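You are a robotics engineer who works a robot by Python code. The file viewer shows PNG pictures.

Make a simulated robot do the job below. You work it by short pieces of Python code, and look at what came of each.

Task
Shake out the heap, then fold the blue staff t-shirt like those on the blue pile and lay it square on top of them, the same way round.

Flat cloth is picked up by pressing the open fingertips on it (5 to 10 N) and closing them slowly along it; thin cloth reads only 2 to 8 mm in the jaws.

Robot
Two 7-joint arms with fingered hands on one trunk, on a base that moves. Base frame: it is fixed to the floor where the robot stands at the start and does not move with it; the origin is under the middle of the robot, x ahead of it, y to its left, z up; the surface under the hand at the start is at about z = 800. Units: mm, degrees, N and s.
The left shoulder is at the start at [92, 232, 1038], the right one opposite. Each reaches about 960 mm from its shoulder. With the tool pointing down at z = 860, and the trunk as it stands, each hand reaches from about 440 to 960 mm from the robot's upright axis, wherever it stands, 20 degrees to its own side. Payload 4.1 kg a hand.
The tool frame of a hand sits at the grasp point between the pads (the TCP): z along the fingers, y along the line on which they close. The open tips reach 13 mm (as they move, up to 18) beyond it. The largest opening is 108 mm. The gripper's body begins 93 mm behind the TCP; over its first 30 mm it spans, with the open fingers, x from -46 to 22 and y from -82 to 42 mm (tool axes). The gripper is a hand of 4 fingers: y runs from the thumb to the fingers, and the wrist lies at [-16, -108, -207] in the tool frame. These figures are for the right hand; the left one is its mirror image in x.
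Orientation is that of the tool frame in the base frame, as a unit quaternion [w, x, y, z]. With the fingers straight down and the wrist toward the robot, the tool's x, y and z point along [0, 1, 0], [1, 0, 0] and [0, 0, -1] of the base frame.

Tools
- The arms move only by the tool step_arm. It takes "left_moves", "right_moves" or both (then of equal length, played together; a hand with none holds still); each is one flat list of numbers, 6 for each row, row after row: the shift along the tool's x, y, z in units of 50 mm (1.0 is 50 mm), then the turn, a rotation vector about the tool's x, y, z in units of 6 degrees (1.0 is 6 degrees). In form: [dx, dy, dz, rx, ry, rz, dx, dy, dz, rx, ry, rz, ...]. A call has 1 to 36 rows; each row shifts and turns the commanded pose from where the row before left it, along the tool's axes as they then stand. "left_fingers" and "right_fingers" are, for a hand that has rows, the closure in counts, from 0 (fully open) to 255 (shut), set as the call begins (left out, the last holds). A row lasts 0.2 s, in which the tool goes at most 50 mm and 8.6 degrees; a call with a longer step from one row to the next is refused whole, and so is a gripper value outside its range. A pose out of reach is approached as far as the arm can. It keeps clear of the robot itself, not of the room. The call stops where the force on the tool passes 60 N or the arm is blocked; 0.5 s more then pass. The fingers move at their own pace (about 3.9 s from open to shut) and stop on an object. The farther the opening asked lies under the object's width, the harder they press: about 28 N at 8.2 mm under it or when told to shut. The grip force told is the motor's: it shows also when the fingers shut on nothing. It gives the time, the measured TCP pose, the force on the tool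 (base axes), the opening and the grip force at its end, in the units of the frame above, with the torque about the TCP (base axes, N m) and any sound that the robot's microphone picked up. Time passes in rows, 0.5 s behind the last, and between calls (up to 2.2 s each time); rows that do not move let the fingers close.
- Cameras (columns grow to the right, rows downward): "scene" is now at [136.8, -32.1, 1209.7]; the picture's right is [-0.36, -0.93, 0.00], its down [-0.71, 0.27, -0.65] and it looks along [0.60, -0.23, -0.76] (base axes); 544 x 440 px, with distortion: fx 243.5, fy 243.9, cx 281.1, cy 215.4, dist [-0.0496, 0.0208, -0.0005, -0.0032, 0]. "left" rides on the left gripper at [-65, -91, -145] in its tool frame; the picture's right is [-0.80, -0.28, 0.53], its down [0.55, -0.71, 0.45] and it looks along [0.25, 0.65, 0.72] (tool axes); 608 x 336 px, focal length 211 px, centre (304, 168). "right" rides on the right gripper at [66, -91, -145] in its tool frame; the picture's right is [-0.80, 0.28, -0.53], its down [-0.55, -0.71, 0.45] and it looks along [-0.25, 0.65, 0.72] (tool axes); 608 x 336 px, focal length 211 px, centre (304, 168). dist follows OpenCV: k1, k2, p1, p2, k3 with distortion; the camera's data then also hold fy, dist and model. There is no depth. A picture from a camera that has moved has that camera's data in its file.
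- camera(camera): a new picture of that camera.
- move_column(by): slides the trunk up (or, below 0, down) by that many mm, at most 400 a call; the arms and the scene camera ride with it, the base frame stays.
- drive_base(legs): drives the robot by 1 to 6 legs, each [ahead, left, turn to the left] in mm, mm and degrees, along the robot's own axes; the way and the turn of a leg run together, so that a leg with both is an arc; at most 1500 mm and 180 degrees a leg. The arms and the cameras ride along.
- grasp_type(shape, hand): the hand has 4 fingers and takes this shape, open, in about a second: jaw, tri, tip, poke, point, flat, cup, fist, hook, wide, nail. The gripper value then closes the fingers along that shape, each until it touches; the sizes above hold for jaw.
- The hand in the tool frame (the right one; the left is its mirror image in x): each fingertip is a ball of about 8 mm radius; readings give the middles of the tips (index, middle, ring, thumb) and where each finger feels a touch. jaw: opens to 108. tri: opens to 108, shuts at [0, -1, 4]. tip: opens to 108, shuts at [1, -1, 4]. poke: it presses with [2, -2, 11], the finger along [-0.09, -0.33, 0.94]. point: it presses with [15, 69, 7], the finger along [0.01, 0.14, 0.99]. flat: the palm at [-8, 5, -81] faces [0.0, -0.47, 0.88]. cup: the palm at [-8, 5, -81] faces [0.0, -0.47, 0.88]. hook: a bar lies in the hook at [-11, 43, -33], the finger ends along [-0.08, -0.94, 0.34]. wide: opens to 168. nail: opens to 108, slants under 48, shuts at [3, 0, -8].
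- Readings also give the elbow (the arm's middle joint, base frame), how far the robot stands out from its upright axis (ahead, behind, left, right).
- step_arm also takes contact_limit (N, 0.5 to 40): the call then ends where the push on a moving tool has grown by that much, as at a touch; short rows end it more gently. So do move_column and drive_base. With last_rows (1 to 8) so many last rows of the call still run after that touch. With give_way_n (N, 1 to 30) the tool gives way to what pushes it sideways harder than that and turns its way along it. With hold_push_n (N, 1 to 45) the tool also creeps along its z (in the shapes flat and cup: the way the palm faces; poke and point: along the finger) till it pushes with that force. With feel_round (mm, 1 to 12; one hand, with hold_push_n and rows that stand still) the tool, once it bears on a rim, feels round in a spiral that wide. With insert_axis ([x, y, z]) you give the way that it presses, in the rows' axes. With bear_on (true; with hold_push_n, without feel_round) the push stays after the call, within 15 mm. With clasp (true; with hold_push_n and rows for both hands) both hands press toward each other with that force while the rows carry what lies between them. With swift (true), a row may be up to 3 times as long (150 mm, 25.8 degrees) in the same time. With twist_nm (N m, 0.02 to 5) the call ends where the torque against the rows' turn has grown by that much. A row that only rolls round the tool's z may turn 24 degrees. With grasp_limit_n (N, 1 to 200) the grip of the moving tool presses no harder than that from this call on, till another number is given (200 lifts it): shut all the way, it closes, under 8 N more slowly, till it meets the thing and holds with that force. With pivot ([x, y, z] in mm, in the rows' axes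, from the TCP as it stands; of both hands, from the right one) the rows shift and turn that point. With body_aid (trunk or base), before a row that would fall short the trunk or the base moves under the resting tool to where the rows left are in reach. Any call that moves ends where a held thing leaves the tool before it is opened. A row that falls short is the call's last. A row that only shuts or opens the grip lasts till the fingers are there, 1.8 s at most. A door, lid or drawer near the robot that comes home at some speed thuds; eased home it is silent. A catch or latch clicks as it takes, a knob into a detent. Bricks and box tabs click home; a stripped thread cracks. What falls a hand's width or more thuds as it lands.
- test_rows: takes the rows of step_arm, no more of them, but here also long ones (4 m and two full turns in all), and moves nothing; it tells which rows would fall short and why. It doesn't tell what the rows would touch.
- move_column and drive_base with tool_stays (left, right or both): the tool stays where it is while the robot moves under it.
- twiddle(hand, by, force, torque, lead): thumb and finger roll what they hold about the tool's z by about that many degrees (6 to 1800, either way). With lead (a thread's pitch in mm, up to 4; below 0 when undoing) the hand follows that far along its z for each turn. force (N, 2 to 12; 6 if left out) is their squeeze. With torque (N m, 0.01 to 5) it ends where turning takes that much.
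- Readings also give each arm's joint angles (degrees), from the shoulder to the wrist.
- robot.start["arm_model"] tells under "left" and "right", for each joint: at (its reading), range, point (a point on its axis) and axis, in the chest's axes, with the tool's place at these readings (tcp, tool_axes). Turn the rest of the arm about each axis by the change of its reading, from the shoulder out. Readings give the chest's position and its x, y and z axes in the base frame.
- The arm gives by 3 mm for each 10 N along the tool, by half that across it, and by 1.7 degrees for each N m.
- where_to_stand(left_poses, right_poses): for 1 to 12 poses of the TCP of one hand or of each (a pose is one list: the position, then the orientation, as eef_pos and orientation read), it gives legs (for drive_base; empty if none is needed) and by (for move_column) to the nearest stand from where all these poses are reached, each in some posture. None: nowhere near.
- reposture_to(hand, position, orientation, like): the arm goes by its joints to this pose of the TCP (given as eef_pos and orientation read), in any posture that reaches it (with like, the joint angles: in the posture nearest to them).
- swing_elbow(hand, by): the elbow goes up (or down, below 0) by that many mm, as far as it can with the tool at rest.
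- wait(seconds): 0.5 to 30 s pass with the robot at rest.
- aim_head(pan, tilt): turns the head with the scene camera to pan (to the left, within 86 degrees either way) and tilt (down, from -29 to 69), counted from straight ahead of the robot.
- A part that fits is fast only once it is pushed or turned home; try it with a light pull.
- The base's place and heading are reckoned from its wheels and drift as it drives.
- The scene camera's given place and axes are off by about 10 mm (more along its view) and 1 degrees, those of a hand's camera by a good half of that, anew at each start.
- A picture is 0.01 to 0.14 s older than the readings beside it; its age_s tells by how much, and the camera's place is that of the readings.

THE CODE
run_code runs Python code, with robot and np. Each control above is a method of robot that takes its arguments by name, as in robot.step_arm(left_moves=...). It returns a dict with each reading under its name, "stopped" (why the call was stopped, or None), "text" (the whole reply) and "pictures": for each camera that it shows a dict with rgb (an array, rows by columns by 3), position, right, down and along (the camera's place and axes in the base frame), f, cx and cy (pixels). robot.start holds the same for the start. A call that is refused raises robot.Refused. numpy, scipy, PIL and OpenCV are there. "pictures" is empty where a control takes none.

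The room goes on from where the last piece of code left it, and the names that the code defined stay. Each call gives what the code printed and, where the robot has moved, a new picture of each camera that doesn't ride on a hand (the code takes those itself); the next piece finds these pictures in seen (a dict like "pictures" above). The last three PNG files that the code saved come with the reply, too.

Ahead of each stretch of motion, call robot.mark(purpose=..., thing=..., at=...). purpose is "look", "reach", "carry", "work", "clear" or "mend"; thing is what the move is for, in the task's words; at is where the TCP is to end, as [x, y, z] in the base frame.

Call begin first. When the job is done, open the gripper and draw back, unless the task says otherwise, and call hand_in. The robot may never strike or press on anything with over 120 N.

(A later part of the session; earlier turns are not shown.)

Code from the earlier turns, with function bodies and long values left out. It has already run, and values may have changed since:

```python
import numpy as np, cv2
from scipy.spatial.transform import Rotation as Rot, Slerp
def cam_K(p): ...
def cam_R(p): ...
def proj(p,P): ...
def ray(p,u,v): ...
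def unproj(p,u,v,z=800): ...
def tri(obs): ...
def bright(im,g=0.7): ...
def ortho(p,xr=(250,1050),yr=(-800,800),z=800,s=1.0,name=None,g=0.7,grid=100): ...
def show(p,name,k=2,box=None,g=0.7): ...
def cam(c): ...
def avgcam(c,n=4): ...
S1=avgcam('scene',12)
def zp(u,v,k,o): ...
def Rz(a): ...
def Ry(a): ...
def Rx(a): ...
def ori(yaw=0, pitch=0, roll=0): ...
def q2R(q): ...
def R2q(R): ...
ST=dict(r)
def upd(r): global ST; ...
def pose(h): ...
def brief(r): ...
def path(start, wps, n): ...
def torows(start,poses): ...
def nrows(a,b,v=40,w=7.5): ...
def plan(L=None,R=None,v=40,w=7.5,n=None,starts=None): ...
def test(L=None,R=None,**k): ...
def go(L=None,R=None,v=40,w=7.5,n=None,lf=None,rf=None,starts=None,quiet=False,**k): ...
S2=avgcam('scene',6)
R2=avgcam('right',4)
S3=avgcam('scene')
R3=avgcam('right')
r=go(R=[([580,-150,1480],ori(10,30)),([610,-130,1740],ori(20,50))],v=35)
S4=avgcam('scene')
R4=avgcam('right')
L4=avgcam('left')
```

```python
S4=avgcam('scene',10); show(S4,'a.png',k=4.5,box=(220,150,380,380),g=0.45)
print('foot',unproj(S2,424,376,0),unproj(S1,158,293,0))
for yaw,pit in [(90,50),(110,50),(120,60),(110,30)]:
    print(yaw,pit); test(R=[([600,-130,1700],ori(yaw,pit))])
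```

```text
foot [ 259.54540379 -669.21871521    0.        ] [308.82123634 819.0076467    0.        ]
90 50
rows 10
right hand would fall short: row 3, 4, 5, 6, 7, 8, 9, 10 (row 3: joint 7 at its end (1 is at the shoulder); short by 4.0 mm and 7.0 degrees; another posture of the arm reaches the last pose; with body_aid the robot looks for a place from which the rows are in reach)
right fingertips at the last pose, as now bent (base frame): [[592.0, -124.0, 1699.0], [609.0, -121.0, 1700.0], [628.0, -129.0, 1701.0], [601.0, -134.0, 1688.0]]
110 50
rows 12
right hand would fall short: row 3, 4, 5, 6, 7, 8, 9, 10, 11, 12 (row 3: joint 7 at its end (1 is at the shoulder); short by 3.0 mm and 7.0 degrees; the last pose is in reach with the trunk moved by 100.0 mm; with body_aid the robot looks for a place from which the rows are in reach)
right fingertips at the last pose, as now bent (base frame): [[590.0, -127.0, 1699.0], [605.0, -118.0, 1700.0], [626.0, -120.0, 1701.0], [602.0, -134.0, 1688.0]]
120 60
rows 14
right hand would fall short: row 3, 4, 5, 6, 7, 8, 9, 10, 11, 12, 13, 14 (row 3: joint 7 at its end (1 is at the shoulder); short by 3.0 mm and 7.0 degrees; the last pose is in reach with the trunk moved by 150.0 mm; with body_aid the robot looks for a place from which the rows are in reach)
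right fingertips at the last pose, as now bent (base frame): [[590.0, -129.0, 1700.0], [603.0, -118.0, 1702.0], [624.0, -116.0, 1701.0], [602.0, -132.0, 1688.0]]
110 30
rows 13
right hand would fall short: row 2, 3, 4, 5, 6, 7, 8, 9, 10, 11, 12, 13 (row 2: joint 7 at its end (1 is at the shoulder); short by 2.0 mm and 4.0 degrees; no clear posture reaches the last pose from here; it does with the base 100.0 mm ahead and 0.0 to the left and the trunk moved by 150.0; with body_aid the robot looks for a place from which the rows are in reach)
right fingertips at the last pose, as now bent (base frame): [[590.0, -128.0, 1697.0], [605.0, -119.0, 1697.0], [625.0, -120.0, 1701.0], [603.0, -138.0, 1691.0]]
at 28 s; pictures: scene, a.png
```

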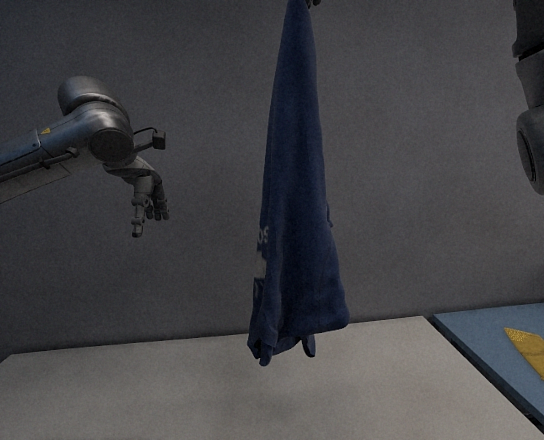

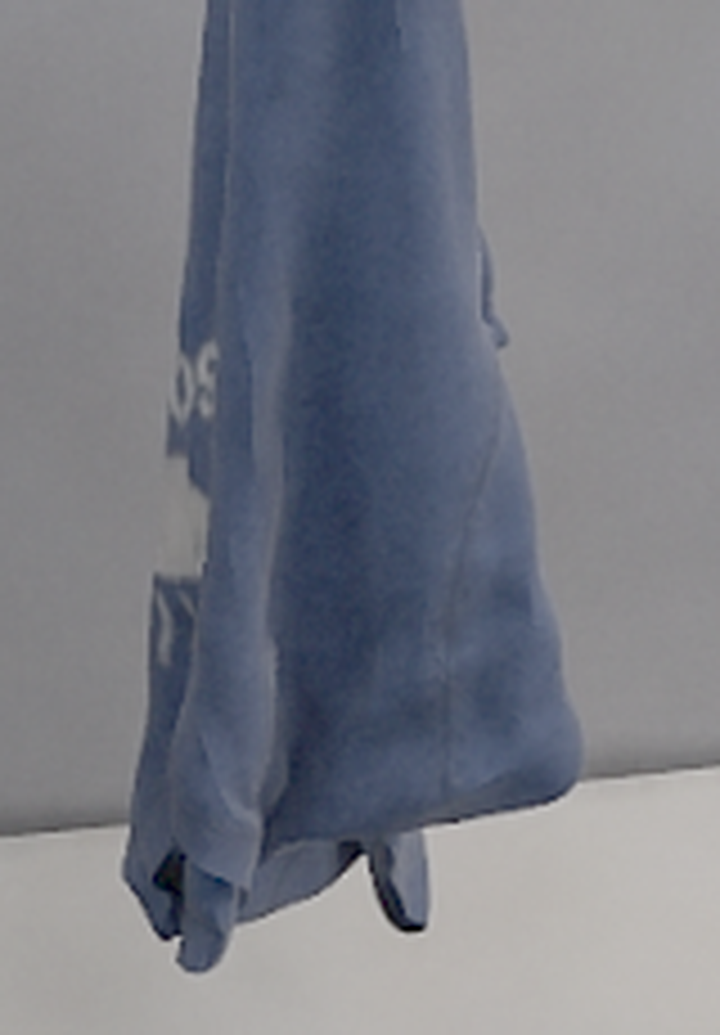

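```python
from scipy.optimize import least_squares
AM=robot.start['arm_model']
def fk(h,q,chest=None,full=False):
    m=AM[h]; R=np.eye(3); t=np.zeros(3); pts=[]
    for i in range(7):
        a=np.array(m['axis'][i]);a/=np.linalg.norm(a); p=np.array(m['point'][i])
        pts.append(R@p+t)
        Ri=Rot.from_rotvec(a*np.radians(q[i]-m['at'][i])).as_matrix()
        t=R@(p-Ri@p)+t; R=R@Ri
    P=R@np.array(m['tcp'])+t; Rt=R@np.array(m['tool_axes']).T
    if chest is None: chest=(np.array(ST['chest position']),np.array(ST['chest axes']).T)
    c,C=chest
    if full: return c+C@P, C@Rt, [c+C@x for x in pts]
    return c+C@P, C@Rt
for h in('left','right'):
    P,Rt=fk(h,ST[h+'_joint angles']); print(P,pose(h)[0],np.degrees(Rot.from_matrix(Rt.T@pose(h)[1]).magnitude()))
def ik(h,P,Rt,q0,chest=None,reg=0.02):
    rg=np.array(AM[h]['range']); q0=np.clip(q0,rg[:,0]+3,rg[:,1]-3)
    def f(q):
        p,R=fk(h,q,chest)
        return np.r_[p-P,4*Rot.from_matrix(R.T@Rt).as_rotvec(degrees=True),reg*(q-q0)]
    s=least_squares(f,q0,bounds=(rg[:,0]+2,rg[:,1]-2))
    return s.x.round(0),round(float(np.linalg.norm(s.fun[:6])),1)
qf=np.array([119,53,-26,64,64,-79,18.])
for yaw,pit,P in [(20,50,[600,-130,1700]),(90,50,[600,-130,1700]),(110,60,[560,-130,1680]),(120,70,[560,-200,1650]),(130,70,[560,-200,1620])]:
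    print(yaw,pit,ik('right',np.array(P),ori(yaw,pit),qf), ik('right',np.array(P),ori(yaw,pit),np.array(ST['right_joint angles'])))
```

```text
[ 671.74262294  181.41927286 1353.18277733] [ 676.6  181.  1350. ] 0.22961744188681335
[ 601.32204208 -130.30616004 1744.00482809] [ 607.5 -130.8 1741.2] 0.2460684546961832
20 50 (array([109.,  51., -26.,  95.,  55., -86.,  42.]), 0.0) (array([ 114.,   56.,  -26.,   74., -116.,   79., -157.]), 0.0)
90 50 (array([ 120.,   39.,    9.,   27.,  100., -100.,  -28.]), 0.1) (array([  96.,   36.,   13.,   67.,  -90.,   83., -170.]), 140.0)
110 60 (array([ 109.,   34.,   21.,   40.,  115., -103.,  -21.]), 0.0) (array([  97.,   18.,   40.,   66.,  -90.,   98., -170.]), 135.8)
120 70 (array([ 102.,   34.,   31.,   39.,  123., -107.,  -18.]), 0.0) (array([  99.,   12.,   63.,   62.,  -90.,  109., -170.]), 122.4)
130 70 (array([ 103.,   37.,   19.,   26.,  139., -113.,  -23.]), 0.6) (array([ 100.,    8.,   67.,   58.,  -84.,  113., -170.]), 116.3)
at 28 s; pictures: none, as the robot has not moved
```

```python
q0=np.array(ST['right_joint angles'])
for P,yaw,pit in [([540,-60,1690],110,60),([520,-40,1680],120,70),([520,0,1660],120,65)]:
    q1,e=ik('right',np.array(P),ori(yaw,pit),qf); print(P,yaw,pit,q1,e)
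    for s in np.linspace(0,1,9):
        p,R,pts=fk('right',q0+(q1-q0)*s,full=True); print('  ',p.round(),'z',R[:,2].round(2),'x',R[:,0].round(2),'wrist',pts[5].round())
```

```text
[540, -60, 1690] 110 60 [107.  28.  17.  52. 115. -94. -16.] 0.0
   [ 601. -130. 1744.] z [ 0.72  0.27 -0.64] x [-0.35  0.94  0.  ] wrist [ 393. -224. 1794.]
   [ 478.  -36. 1836.] z [ 0.27  0.91 -0.31] x [-0.78  0.39  0.48] wrist [ 374. -244. 1804.]
   [ 361.  -91. 1952.] z [-0.41  0.87  0.27] x [-0.56 -0.47  0.69] wrist [ 376. -278. 1812.]
   [ 367. -245. 2033.] z [-0.59  0.18  0.78] x [ 0.25 -0.88  0.4 ] wrist [ 403. -316. 1812.]
   [ 508. -364. 2028.] z [-0.04 -0.46  0.88] x [ 0.88 -0.43 -0.19] wrist [ 451. -344. 1802.]
   [ 679. -345. 1942.] z [ 0.74 -0.42  0.53] x [ 0.67  0.4  -0.62] wrist [ 510. -352. 1781.]
   [ 749. -212. 1830.] z [0.97 0.23 0.01] x [-0.17  0.76 -0.62] wrist [ 567. -338. 1753.]
   [ 678.  -82. 1742.] z [ 0.46  0.81 -0.35] x [-0.88  0.36 -0.31] wrist [ 610. -306. 1725.]
   [ 538.  -53. 1688.] z [-0.3   0.8  -0.51] x [-0.94 -0.34  0.  ] wrist [ 634. -267. 1701.]
[520, -40, 1680] 120 70 [100.  21.  23.  61. 121. -87. -13.] 0.0
   [ 601. -130. 1744.] z [ 0.72  0.27 -0.64] x [-0.35  0.94  0.  ] wrist [ 393. -224. 1794.]
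   [ 473.  -26. 1825.] z [ 0.23  0.91 -0.33] x [-0.79  0.38  0.49] wrist [ 376. -238. 1799.]
   [ 355.  -78. 1935.] z [-0.47  0.85  0.24] x [-0.51 -0.48  0.71] wrist [ 382. -269. 1802.]
   [ 367. -227. 2013.] z [-0.62  0.14  0.77] x [ 0.35 -0.82  0.44] wrist [ 415. -303. 1797.]
   [ 517. -333. 2008.] z [-0.01 -0.46  0.89] x [ 0.95 -0.29 -0.14] wrist [ 470. -326. 1779.]
   [ 687. -300. 1925.] z [ 0.76 -0.32  0.56] x [ 0.63  0.55 -0.55] wrist [ 533. -327. 1750.]
   [ 744. -163. 1817.] z [0.91 0.39 0.1 ] x [-0.29  0.8  -0.53] wrist [ 591. -307. 1715.]
   [ 661.  -46. 1736.] z [ 0.31  0.93 -0.2 ] x [-0.93  0.26 -0.25] wrist [ 631. -271. 1679.]
   [ 520.  -43. 1681.] z [-0.47  0.82 -0.33] x [-0.87 -0.5  -0.  ] wrist [ 650. -235. 1648.]
[520, 0, 1660] 120 65 [101.  19.  19.  60. 120. -89. -16.] 0.0
   [ 601. -130. 1744.] z [ 0.72  0.27 -0.64] x [-0.35  0.94  0.  ] wrist [ 393. -224. 1794.]
   [ 476.  -22. 1824.] z [ 0.24  0.91 -0.34] x [-0.79  0.38  0.48] wrist [ 378. -233. 1798.]
   [ 360.  -67. 1933.] z [-0.46  0.86  0.23] x [-0.52 -0.47  0.71] wrist [ 386. -259. 1802.]
   [ 375. -209. 2013.] z [-0.61  0.17  0.77] x [ 0.34 -0.83  0.45] wrist [ 419. -288. 1797.]
   [ 527. -307. 2009.] z [-0.   -0.42  0.91] x [ 0.93 -0.32 -0.15] wrist [ 474. -306. 1781.]
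   [ 697. -268. 1921.] z [ 0.77 -0.3   0.57] x [ 0.63  0.49 -0.6 ] wrist [ 538. -302. 1752.]
   [ 752. -126. 1803.] z [0.92 0.38 0.05] x [-0.27  0.75 -0.61] wrist [ 595. -276. 1716.]
   [ 664.   -5. 1713.] z [ 0.32  0.9  -0.29] x [-0.92  0.23 -0.3 ] wrist [ 635. -235. 1679.]
   [5.200e+02 1.000e+00 1.658e+03] z [-0.46  0.78 -0.42] x [-0.86 -0.51 -0.  ] wrist [ 652. -192. 1648.]
at 28 s; pictures: none, as the robot has not moved
```

```python
def sup(R,a): return R@Rz(a)
for P,yaw,pit,su in [([520,50,1680],90,80,30),([520,50,1680],90,90,45),([520,50,1680],100,80,60),([520,50,1680],70,70,30),([520,50,1680],110,70,70),([560,0,1680],100,60,70)]:
    Rt=sup(ori(yaw,pit),su)
    print(P,yaw,pit,su,ik('right',np.array(P),Rt,q0),'x',Rt[:,0].round(2),'y',Rt[:,1].round(2))
    a=plan(R=[(P,Rt)]); print('   ',robot.test_rows(**a)['text'].split('\n')[0][:260])
```

```text
[520, 50, 1680] 90 80 30 (array([  90.,   28.,   -3.,   83.,  -96.,   48., -149.]), 0.0) x [-0.87  0.09  0.49] y [0.5  0.15 0.85]
    every row is in reach
[520, 50, 1680] 90 90 45 (array([  88.,   27.,   -0.,   91., -114.,   49., -119.]), 0.0) x [-0.71  0.    0.71] y [ 0.71 -0.    0.71]
    every row is in reach
[520, 50, 1680] 100 80 60 (array([  95.,   32.,   -6.,   79.,  -95.,   60., -120.]), 0.0) x [-0.52  0.06  0.85] y [0.84 0.24 0.49]
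    every row is in reach
[520, 50, 1680] 70 70 30 (array([  99.,   39.,  -11.,   89., -115.,   60., -128.]), 0.0) x [-0.76  0.46  0.47] y [0.57 0.11 0.81]
    every row is in reach
[520, 50, 1680] 110 70 70 (array([ 102.,   32.,   -8.,   64.,  -85.,   74., -128.]), 0.0) x [-0.43  0.19  0.88] y [0.84 0.43 0.32]
    every row is in reach
[560, 0, 1680] 100 60 70 (array([ 107.,   38.,  -11.,   56.,  -90.,   82., -134.]), 0.0) x [-0.42  0.4   0.81] y [0.9  0.33 0.3 ]
    every row is in reach
at 28 s; pictures: scene
```

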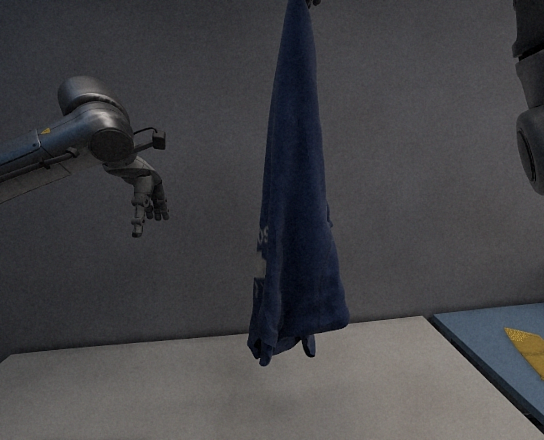

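```python
def mk(z,y):
    z=np.array(z,float);z/=np.linalg.norm(z);y=np.array(y,float);y-=z*(y@z);y/=np.linalg.norm(y)
    return np.stack([np.cross(y,z),y,z],1)
RL=mk([0.1,-1,-0.35],[1,0,0])
for P,yaw,pit,su in [([520,0,1690],110,80,30),([520,0,1690],115,80,40),([540,-30,1690],110,80,35),([520,0,1660],125,85,35)]:
    Rt=sup(ori(yaw,pit),su)
    print(P,yaw,pit,su,ik('right',np.array(P),Rt,q0))
    test(R=[(P,Rt)],L=[([560,270,1260],RL)])
print(ik('left',np.array([560,270,1260]),RL,np.array(ST['left_joint angles'])),ik('left',np.array([560,60,1200]),RL,np.array(ST['left_joint angles'])))
```

```text
[520, 0, 1690] 110 80 30 (array([  93.,   17.,   16.,   67.,  -81.,   68., -170.]), 0.0)
rows 12
every row is in reach
left fingertips at the last pose, as now bent (base frame): [[620.0, 269.0, 1270.0], [621.0, 275.0, 1252.0], [620.0, 285.0, 1236.0], [498.0, 265.0, 1252.0]]
right fingertips at the last pose, as now bent (base frame): [[513.0, 4.0, 1696.0], [528.0, 10.0, 1689.0], [544.0, 6.0, 1677.0], [515.0, 0.0, 1678.0]]
[520, 0, 1690] 115 80 40 (array([  93.,   21.,    9.,   65.,  -75.,   67., -161.]), 0.0)
rows 12
every row is in reach
left fingertips at the last pose, as now bent (base frame): [[620.0, 269.0, 1270.0], [621.0, 275.0, 1252.0], [620.0, 285.0, 1236.0], [498.0, 265.0, 1252.0]]
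right fingertips at the last pose, as now bent (base frame): [[514.0, 4.0, 1697.0], [527.0, 11.0, 1688.0], [542.0, 7.0, 1673.0], [513.0, -1.0, 1680.0]]
[540, -30, 1690] 110 80 35 (array([  92.,   23.,   11.,   64.,  -76.,   67., -168.]), 0.0)
rows 12
every row is in reach
left fingertips at the last pose, as now bent (base frame): [[620.0, 269.0, 1270.0], [621.0, 275.0, 1252.0], [620.0, 285.0, 1236.0], [498.0, 265.0, 1252.0]]
right fingertips at the last pose, as now bent (base frame): [[533.0, -26.0, 1696.0], [548.0, -20.0, 1689.0], [563.0, -24.0, 1675.0], [534.0, -30.0, 1679.0]]
[520, 0, 1660] 125 85 35 (array([  90.,   11.,   18.,   64.,  -73.,   72., -170.]), 0.0)
rows 14
every row is in reach
left fingertips at the last pose, as now bent (base frame): [[620.0, 269.0, 1270.0], [621.0, 275.0, 1252.0], [620.0, 285.0, 1237.0], [498.0, 265.0, 1252.0]]
right fingertips at the last pose, as now bent (base frame): [[513.0, 2.0, 1667.0], [525.0, 12.0, 1660.0], [540.0, 12.0, 1645.0], [514.0, -1.0, 1650.0]]
(array([ 68., 107., -60., 128., 143., -12.,  40.]), 0.1) (array([ 32.,  32., -15., 141.,  43., -70.,  97.]), 0.0)
at 28 s; pictures: scene
```

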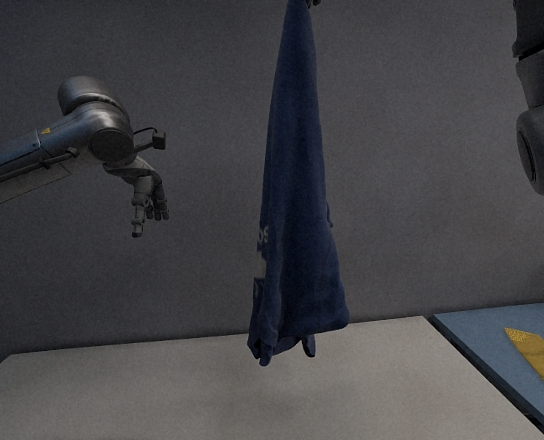

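```python
Rt=sup(ori(113,80),45)
A=dict(R=[([565,-60,1700],Rt)],L=[([640,220,1270],RL)])
t=robot.test_rows(**plan(**A,w=6))['text']; print(t)
if 'every row' in t:
    robot.mark(purpose='reach',thing='the other hem corner of the blue t-shirt',at=[620,20,1240])
    r=go(**A,w=6,lf=60)
    upd(robot.aim_head(pan=0,tilt=20))
    S5=avgcam('scene'); show(S5,'a.png',g=0.55)
    L5=avgcam('left'); show(L5,'c.png',k=2.2,g=0.5)
    R5=avgcam('right'); show(R5,'b.png',k=2.2,g=0.5)
```

```text
every row is in reach
left fingertips at the last pose, as now bent (base frame): [[699.0, 218.0, 1280.0], [700.0, 225.0, 1262.0], [700.0, 234.0, 1247.0], [578.0, 215.0, 1262.0]]
right fingertips at the last pose, as now bent (base frame): [[559.0, -56.0, 1707.0], [572.0, -50.0, 1697.0], [585.0, -55.0, 1682.0], [557.0, -61.0, 1691.0]]
t 31.9 stopped None
left [638.8, 220.0, 1270.8] z [ 0.1  -0.94 -0.33] y [1.   0.09 0.03] F [0.4, -0.6, -0.8] w 84.0 g 0.1 J [39.6, 76.6, -19.9, 122.5, 83.9, -33.1, 86.1] elb [237.0, 588.0, 1203.0]
right [565.8, -58.8, 1699.8] z [-0.38  0.91 -0.18] y [0.6  0.39 0.7 ] F [2.7, -0.5, -1.4] w 0.0 g 28.2 J [94.9, 29.5, 5.8, 55.5, -70.1, 70.5, -162.8] elb [461.1, -294.0, 1343.0]
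   left joints allow a turn about the tool's z of: [210.0, -150.0]
   right joints allow a turn about the tool's z of: [90.0, 0.0]
   trunk travel left (down, up): [-741.0, 199.0]
   robot x, y, heading: [4.4, -1.1, -0.0]
   chest position: [5.5, 1.2, 1234.8]
at 33 s; pictures: scene, a.png, c.png, b.png
```

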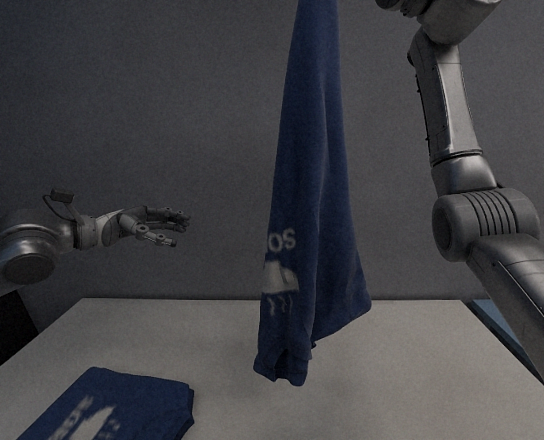

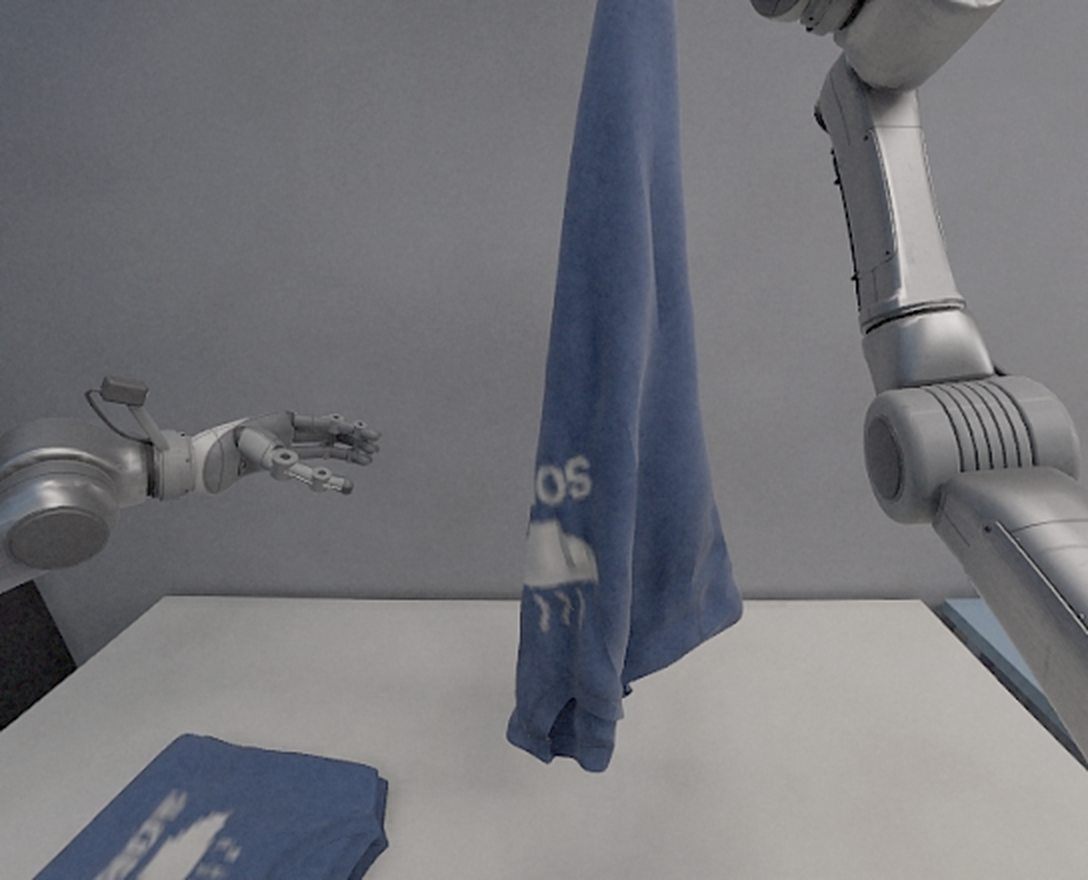

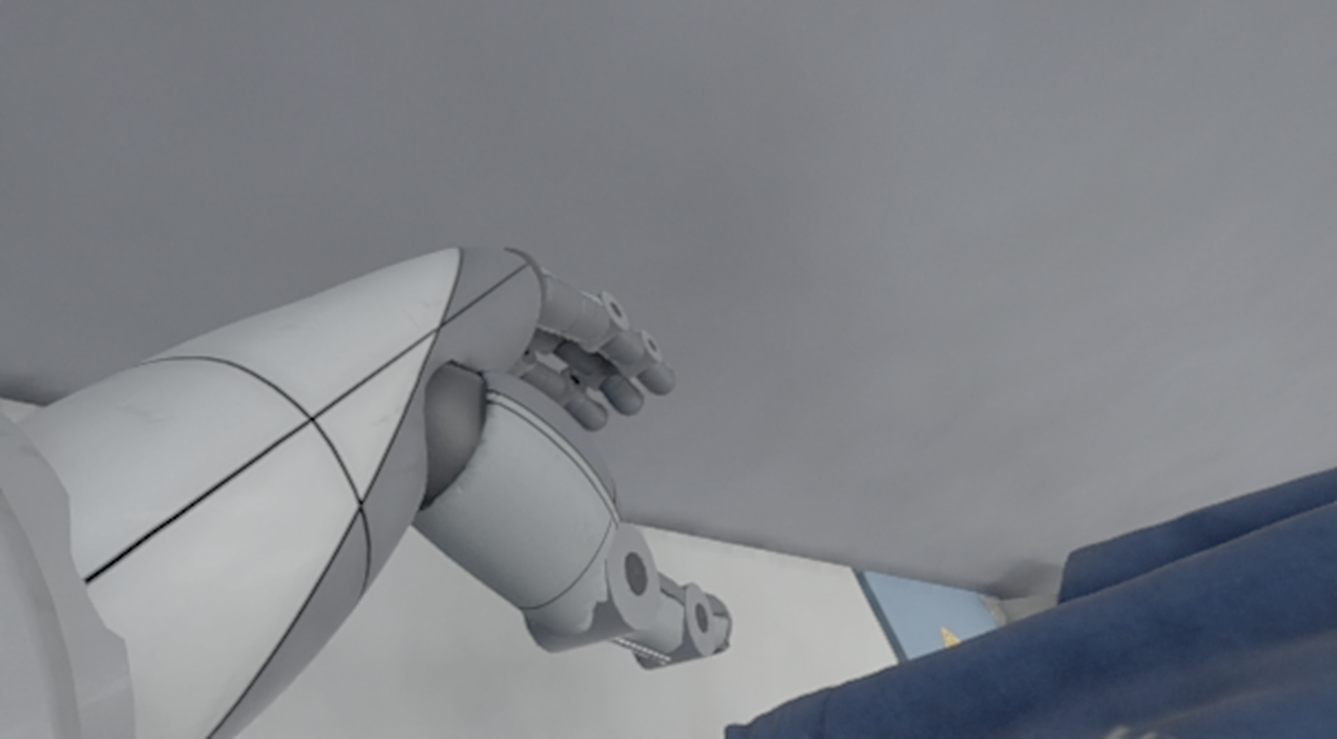

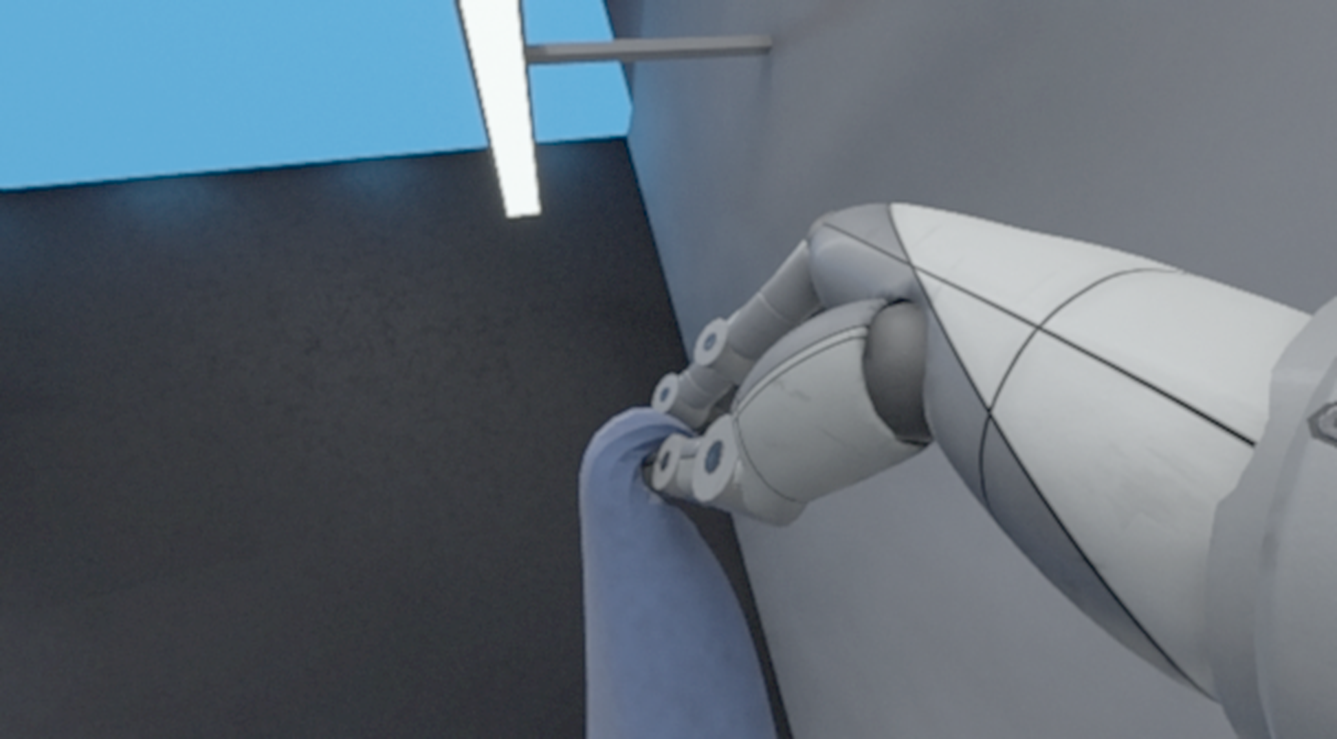

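```python
L5=avgcam('left',8); S5=avgcam('scene',8)
show(L5,'c.png',k=4.5,box=(320,180,608,336),g=0.45); show(S5,'a.png',k=3.5,box=(230,130,400,400),g=0.45)
o=np.array(L5['position']); print(o)
for uv in [(1070,552),(1060,600),(1336,470),(1336,502)]:
    d=ray(L5,*zp(*uv,2.2,(0,0)))
    print(uv,[(o+d*(y-o[1])/d[1]).round() for y in (-20,-60,-100)])
o=np.array(S4['position'])
d=ray(S4,331,226); print([(o+d*(x-o[0])/d[0]).round() for x in (600,650,700)])
```

```text
[ 533.2  325.5 1376.9]
(1070, 552) [array([ 602.,  -20., 1318.]), array([ 609.,  -60., 1311.]), array([ 617., -100., 1304.])]
(1060, 600) [array([ 585.,  -20., 1297.]), array([ 591.,  -60., 1288.]), array([ 597., -100., 1279.])]
(1336, 470) [array([ 583.,  -20., 1421.]), array([ 588.,  -60., 1426.]), array([ 594., -100., 1431.])]
(1336, 502) [array([ 573.,  -20., 1411.]), array([ 578.,  -60., 1415.]), array([ 582., -100., 1419.])]
[array([ 600., -175., 1354.]), array([ 650., -194., 1338.]), array([ 700., -212., 1323.])]
at 33 s; pictures: c.png, a.png
```

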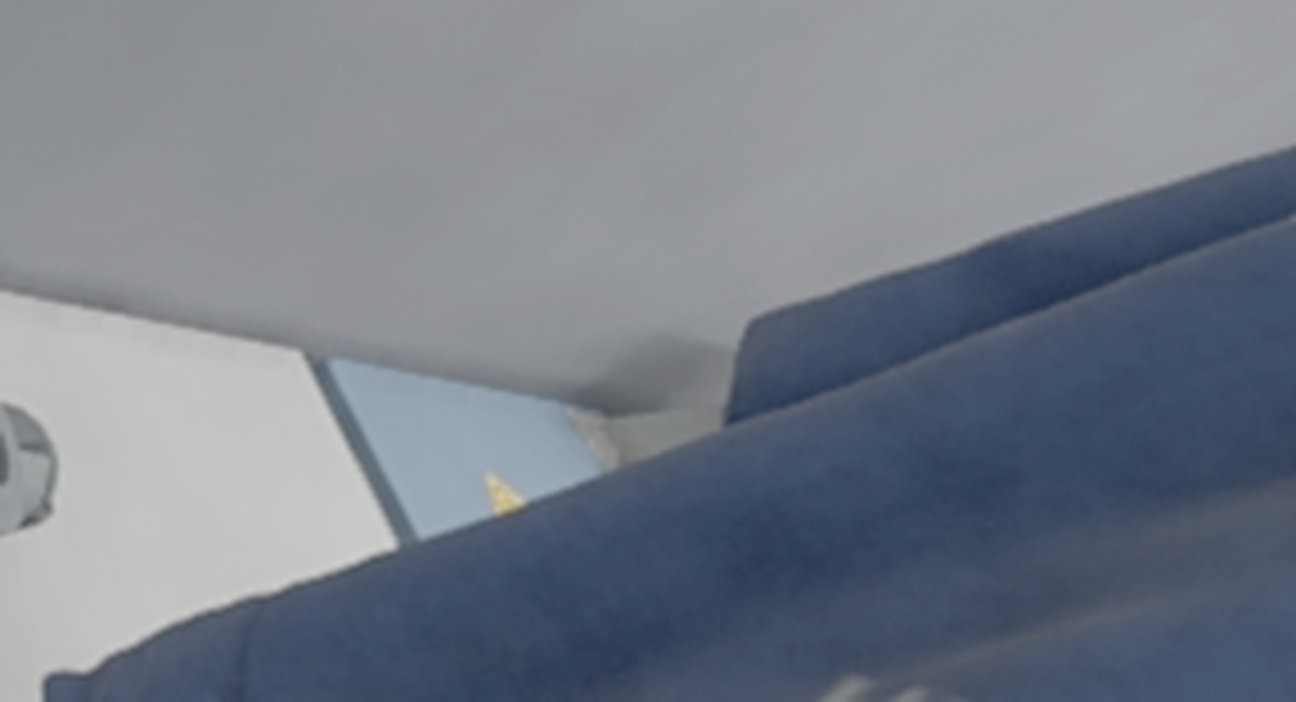

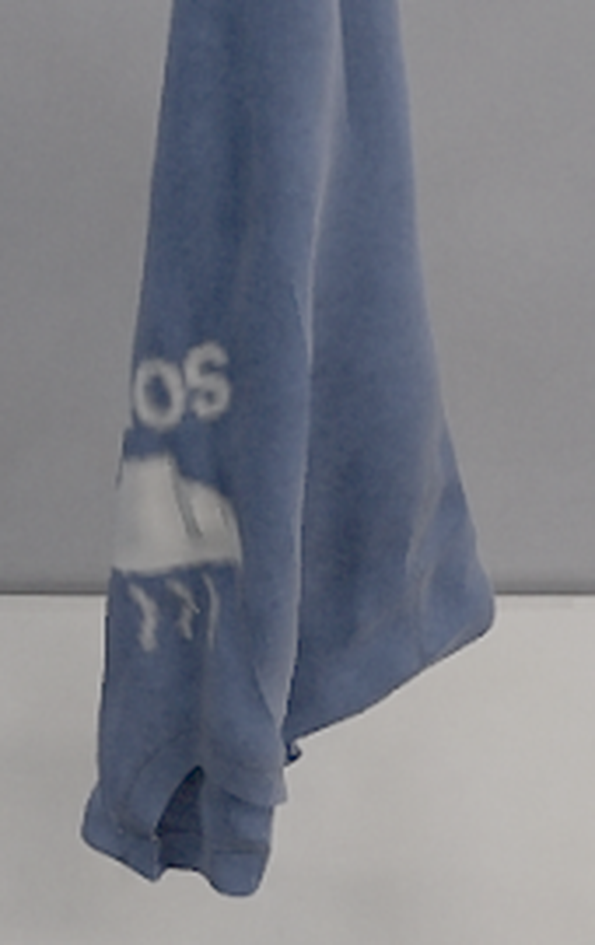

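```python
RL=mk([-0.6,-0.8,-0.2],[0.8,-0.6,0])
A=dict(L=[([715,40,1320],RL)])
t=robot.test_rows(**plan(**A))['text']; print(t)
if 'every row' in t:
    r=go(**A,v=30,w=6,lf=90)
    L6=avgcam('left',6); show(L6,'c.png',k=2.2,g=0.45)
    S6=avgcam('scene'); show(S6,'a.png',g=0.55)
```

```text
every row is in reach
left fingertips at the last pose, as now bent (base frame): [[749.0, 6.0, 1328.0], [752.0, 8.0, 1310.0], [756.0, 14.0, 1294.0], [674.0, 67.0, 1314.0]]
t 35.5 stopped None
left [713.8, 39.7, 1320.0] z [-0.59 -0.78 -0.19] y [ 0.8 -0.6 -0. ] F [0.2, 0.1, 1.4] w 70.8 g 0.0 J [73.0, 36.5, -20.9, 67.9, 122.0, -73.2, 36.5] elb [449.0, 369.0, 1209.0]
right [564.8, -59.2, 1700.2] z [-0.38  0.91 -0.18] y [0.6  0.39 0.7 ] F [-0.3, -0.5, -0.8] w 0.0 g 28.0 J [94.9, 29.6, 5.8, 55.9, -70.2, 70.4, -162.5] elb [461.0, -295.0, 1343.0]
   left joints allow a turn about the tool's z of: [60.0, -70.0]
   trunk travel left (down, up): [-741.0, 199.0]
   robot x, y, heading: [4.4, -1.1, -0.0]
   chest position: [6.2, 0.9, 1234.8]
at 37 s; pictures: scene, c.png, a.png
```

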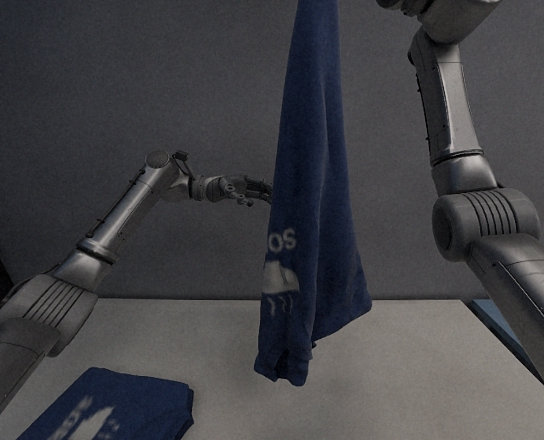

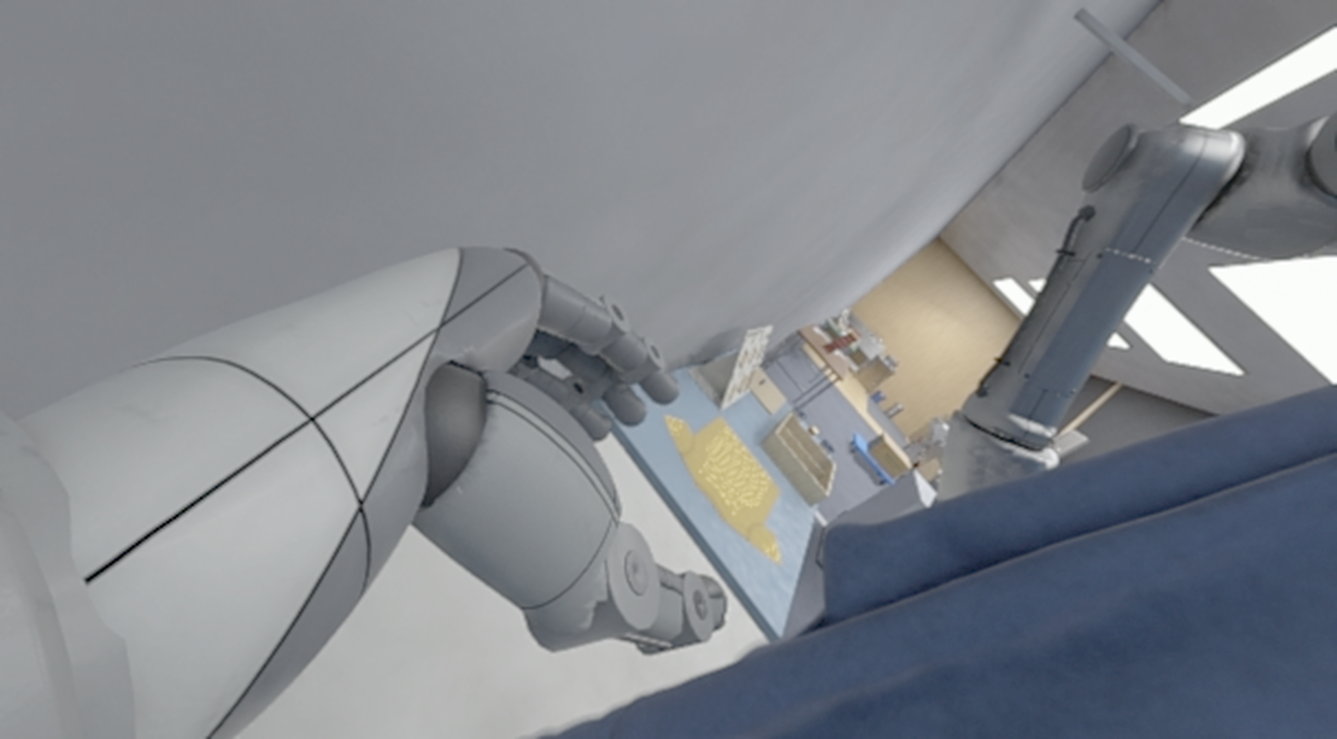

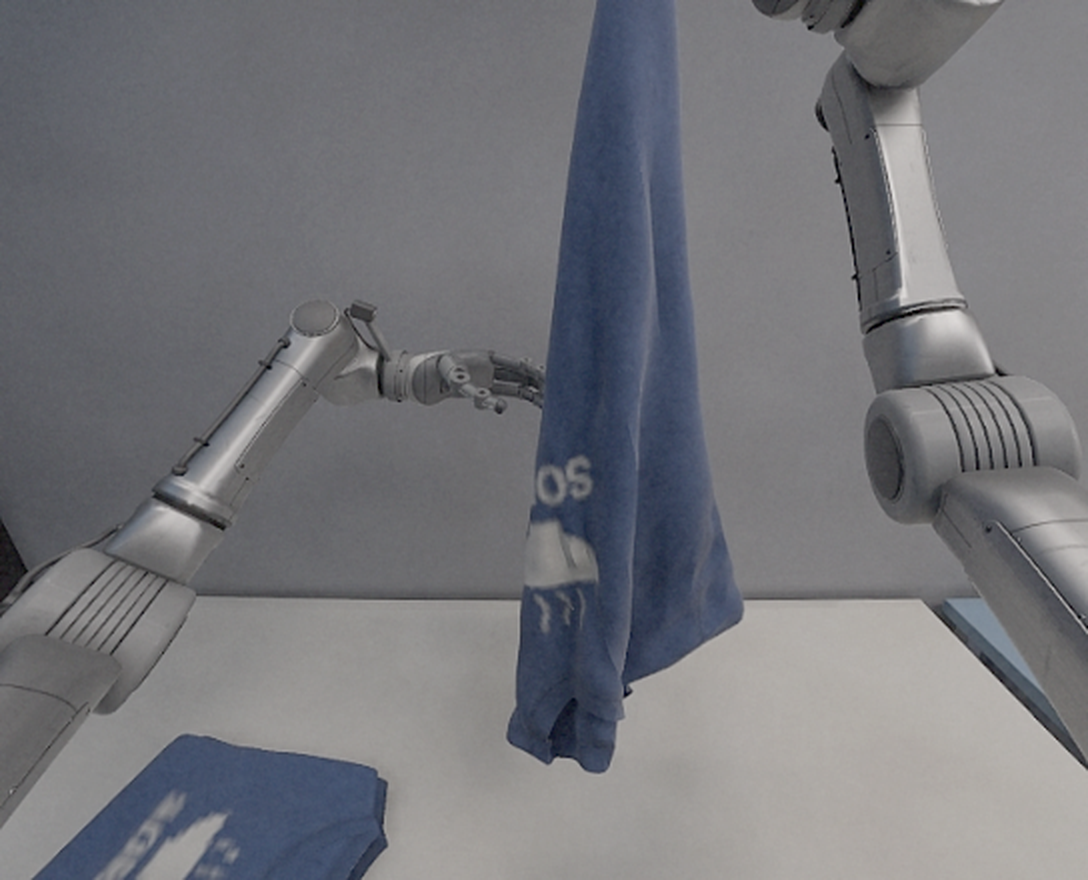

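```python
show(L6,'c.png',k=4.5,box=(320,160,608,336),g=0.42)
print(tri([(L5,*zp(752,322,4.5,(320,180))),(L6,*zp(828,532,2.2,(0,0)))]))
def zat(p,uv,axis,vals):
    o=np.array(p['position']);d=ray(p,*uv); return [(o+d*(v-o[axis])/d[axis]).round() for v in vals]
print(zat(L6,zp(825,618,2.2,(0,0)),1,(-40,-70,-100)))
print(zat(L6,zp(1336,388,2.2,(0,0)),1,(-40,-70,-100)))
```

```text
(array([ 614.38363151,  -89.41151735, 1305.94801648]), [array([-0.4,  0.1]), array([ 0.4, -0.1])])
[array([ 596.,  -40., 1291.]), array([ 580.,  -70., 1276.]), array([ 564., -100., 1260.])]
[array([ 586.,  -40., 1506.]), array([ 568.,  -70., 1518.]), array([ 551., -100., 1530.])]
at 37 s; pictures: c.png
```

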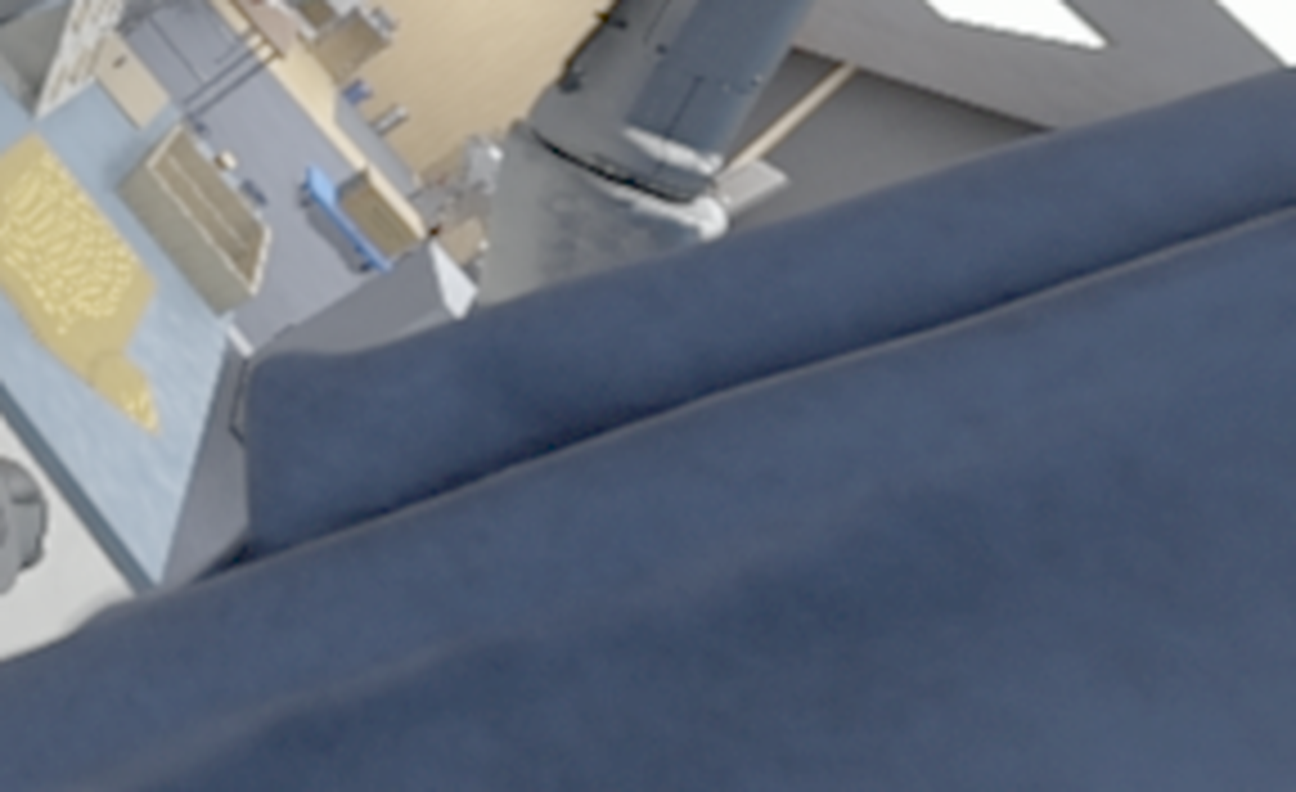

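```python
def edgedir(o1,o2):
    ns=[np.cross(ray(p,*a),ray(p,*b)) for p,a,b in (o1,o2)]
    d=np.cross(*ns); return d/np.linalg.norm(d)
print('seam',edgedir((L5,zp(748,326,4.5,(320,180)),zp(725,425,4.5,(320,180))),(L6,zp(249,380,4.5,(320,160)),zp(250,520,4.5,(320,160)))))
print('hem',edgedir((L5,zp(760,318,4.5,(320,180)),zp(1290,147,4.5,(320,180))),(L6,zp(380,348,4.5,(320,160)),zp(1290,70,4.5,(320,160)))))
def Ldown(yaw,tilt):
    y=np.array([np.cos(np.radians(yaw)),np.sin(np.radians(yaw)),0]); u=Rz(90)@y
    return mk(-np.cos(np.radians(tilt))*np.array([0,0,1.])-np.sin(np.radians(tilt))*u,y)
ql=np.array(ST['left_joint angles'])
for P in ([605,-85,1310],[540,-60,1235]):
  for yaw,tilt in [(-90,20),(-75,35),(-90,35),(-100,20),(-70,50)]:
    print(P,yaw,tilt,ik('left',np.array(P),Ldown(yaw,tilt),ql),robot.test_rows(**plan(L=[(P,Ldown(yaw,tilt))]))['text'].split('\n')[0][:200])
```

```text
seam [-0.55153998  0.73603465 -0.39250049]
hem [ 0.18063159 -0.09344516 -0.97910175]
[605, -85, 1310] -90 20 (array([  96.,   21.,  -33.,   63.,  111., -100.,  -10.]), 0.0) every row is in reach
[605, -85, 1310] -75 35 (array([ 92.,  24., -32.,  65., 114., -95.,   8.]), 0.0) every row is in reach
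[605, -85, 1310] -90 35 (array([  99.,   16.,  -29.,   46.,  114., -108.,   -9.]), 0.0) every row is in reach
[605, -85, 1310] -100 20 (array([  99.,   17.,  -32.,   53.,  111., -107.,  -21.]), 0.0) every row is in reach
[605, -85, 1310] -70 50 (array([ 88.,  23., -29.,  63., 119., -93.,  17.]), 0.0) every row is in reach
[540, -60, 1235] -90 20 (array([ 83.,  29., -35.,  92., 111., -92.,   2.]), 0.0) every row is in reach
[540, -60, 1235] -75 35 (array([ 78.,  31., -34.,  93., 113., -86.,  18.]), 0.0) every row is in reach
[540, -60, 1235] -90 35 (array([ 81.,  25., -32.,  81., 118., -98.,   4.]), 0.0) every row is in reach
[540, -60, 1235] -100 20 (array([ 84.,  25., -33.,  86., 114., -98.,  -8.]), 0.0) every row is in reach
[540, -60, 1235] -70 50 (array([ 74.,  31., -31.,  90., 119., -84.,  24.]), 0.0) every row is in reach
at 37 s; pictures: scene
```

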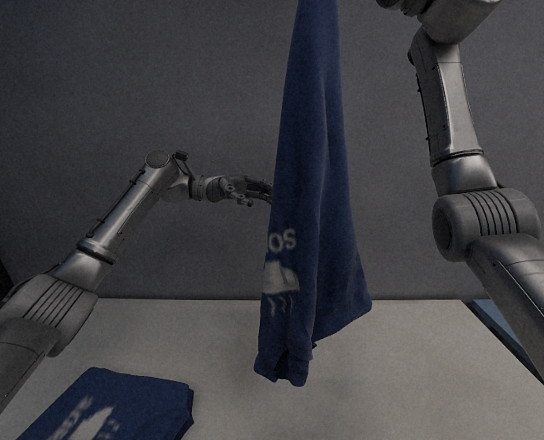

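```python
RL=Ldown(-102,20)
A=dict(L=[([680,-40,1335],Ldown(-70,35)),([648,-86,1328],RL)])
t=robot.test_rows(**plan(**A))['text']; print(t)
t2=robot.test_rows(**plan(L=A['L']+[([600,-77,1316],RL)]))['text']; print(t2)
if 'every row' in t2:
    r=go(**A,v=30,w=6.5,lf=100)
    L7=avgcam('left',6); show(L7,'c.png',k=2.2,g=0.45)
    print(proj(L7,[[614,-89,1306],[601,-75,1314]])*2.2)
```

```text
left hand would fall short: row 9, 10, 11, 12, 13 (row 9: the arm is stretched; short by 4.0 mm and 3.0 degrees; the last pose is in reach with the trunk moved by 100.0 mm; with body_aid the robot looks for a place from which the rows are in reach)
left fingertips at the last pose, as now bent (base frame): [[631.0, -127.0, 1327.0], [647.0, -130.0, 1321.0], [664.0, -134.0, 1319.0], [661.0, -45.0, 1323.0]]
left hand would fall short: row 9, 10, 11, 12, 13 (row 9: the arm is stretched; short by 4.0 mm and 3.0 degrees; another posture of the arm reaches the last pose; with body_aid the robot looks for a place from which the rows are in reach)
left fingertips at the last pose, as now bent (base frame): [[583.0, -118.0, 1315.0], [599.0, -121.0, 1309.0], [616.0, -125.0, 1307.0], [613.0, -36.0, 1311.0]]
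at 37 s; pictures: scene
```

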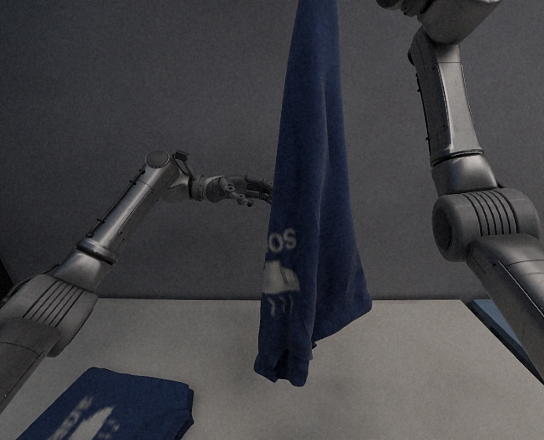

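```python
D=np.array([-45,40,-45.]); pr,Rr=pose('right')
A=dict(L=[([665,0,1305],Ldown(-70,35)),(np.array([648,-86,1328])+D,RL)],R=[(pr+D*0.6,None),(pr+D,None)])
t2=robot.test_rows(**plan(L=A['L']+[(np.array([600,-77,1316])+D,RL)],R=A['R']+[(pr+D,None)]))['text']; print(t2)
if 'every row' in t2:
    r=go(**A,v=30,w=6.5,lf=100)
    L7=avgcam('left',6); show(L7,'c.png',k=2.2,g=0.45)
    print(proj(L7,np.array([[614,-89,1306],[601,-75,1314]])+D)*2.2)
```

```text
every row is in reach
left fingertips at the last pose, as now bent (base frame): [[537.0, -78.0, 1270.0], [554.0, -81.0, 1264.0], [571.0, -85.0, 1262.0], [567.0, 4.0, 1266.0]]
right fingertips at the last pose, as now bent (base frame): [[515.0, -15.0, 1662.0], [528.0, -10.0, 1652.0], [541.0, -15.0, 1637.0], [512.0, -21.0, 1646.0]]
t 41.3 stopped None
left [602.5, -46.6, 1283.1] z [-0.34  0.07 -0.94] y [-0.2  -0.98 -0.  ] F [0.0, 1.5, -0.3] w 66.0 g 0.0 J [95.0, 24.3, -36.2, 63.1, 118.1, -105.1, -20.7] elb [470.0, 242.0, 1320.0]
right [519.9, -19.9, 1654.5] z [-0.38  0.91 -0.17] y [0.6  0.39 0.7 ] F [-0.2, -0.3, -0.5] w 0.0 g 28.0 J [87.3, 26.2, 5.2, 74.4, -75.6, 64.5, -152.4] elb [470.0, -289.0, 1284.0]
   left joints allow a turn about the tool's z of: [20.0, -160.0]
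   right joints allow a turn about the tool's z of: [110.0, -10.0]
   trunk travel left (down, up): [-741.0, 199.0]
   robot x, y, heading: [4.4, -1.1, -0.0]
   chest position: [6.7, -0.5, 1232.9]
[[740.21746357 442.90182283]
 [784.07865581 441.29108935]]
at 42 s; pictures: scene, c.png
```

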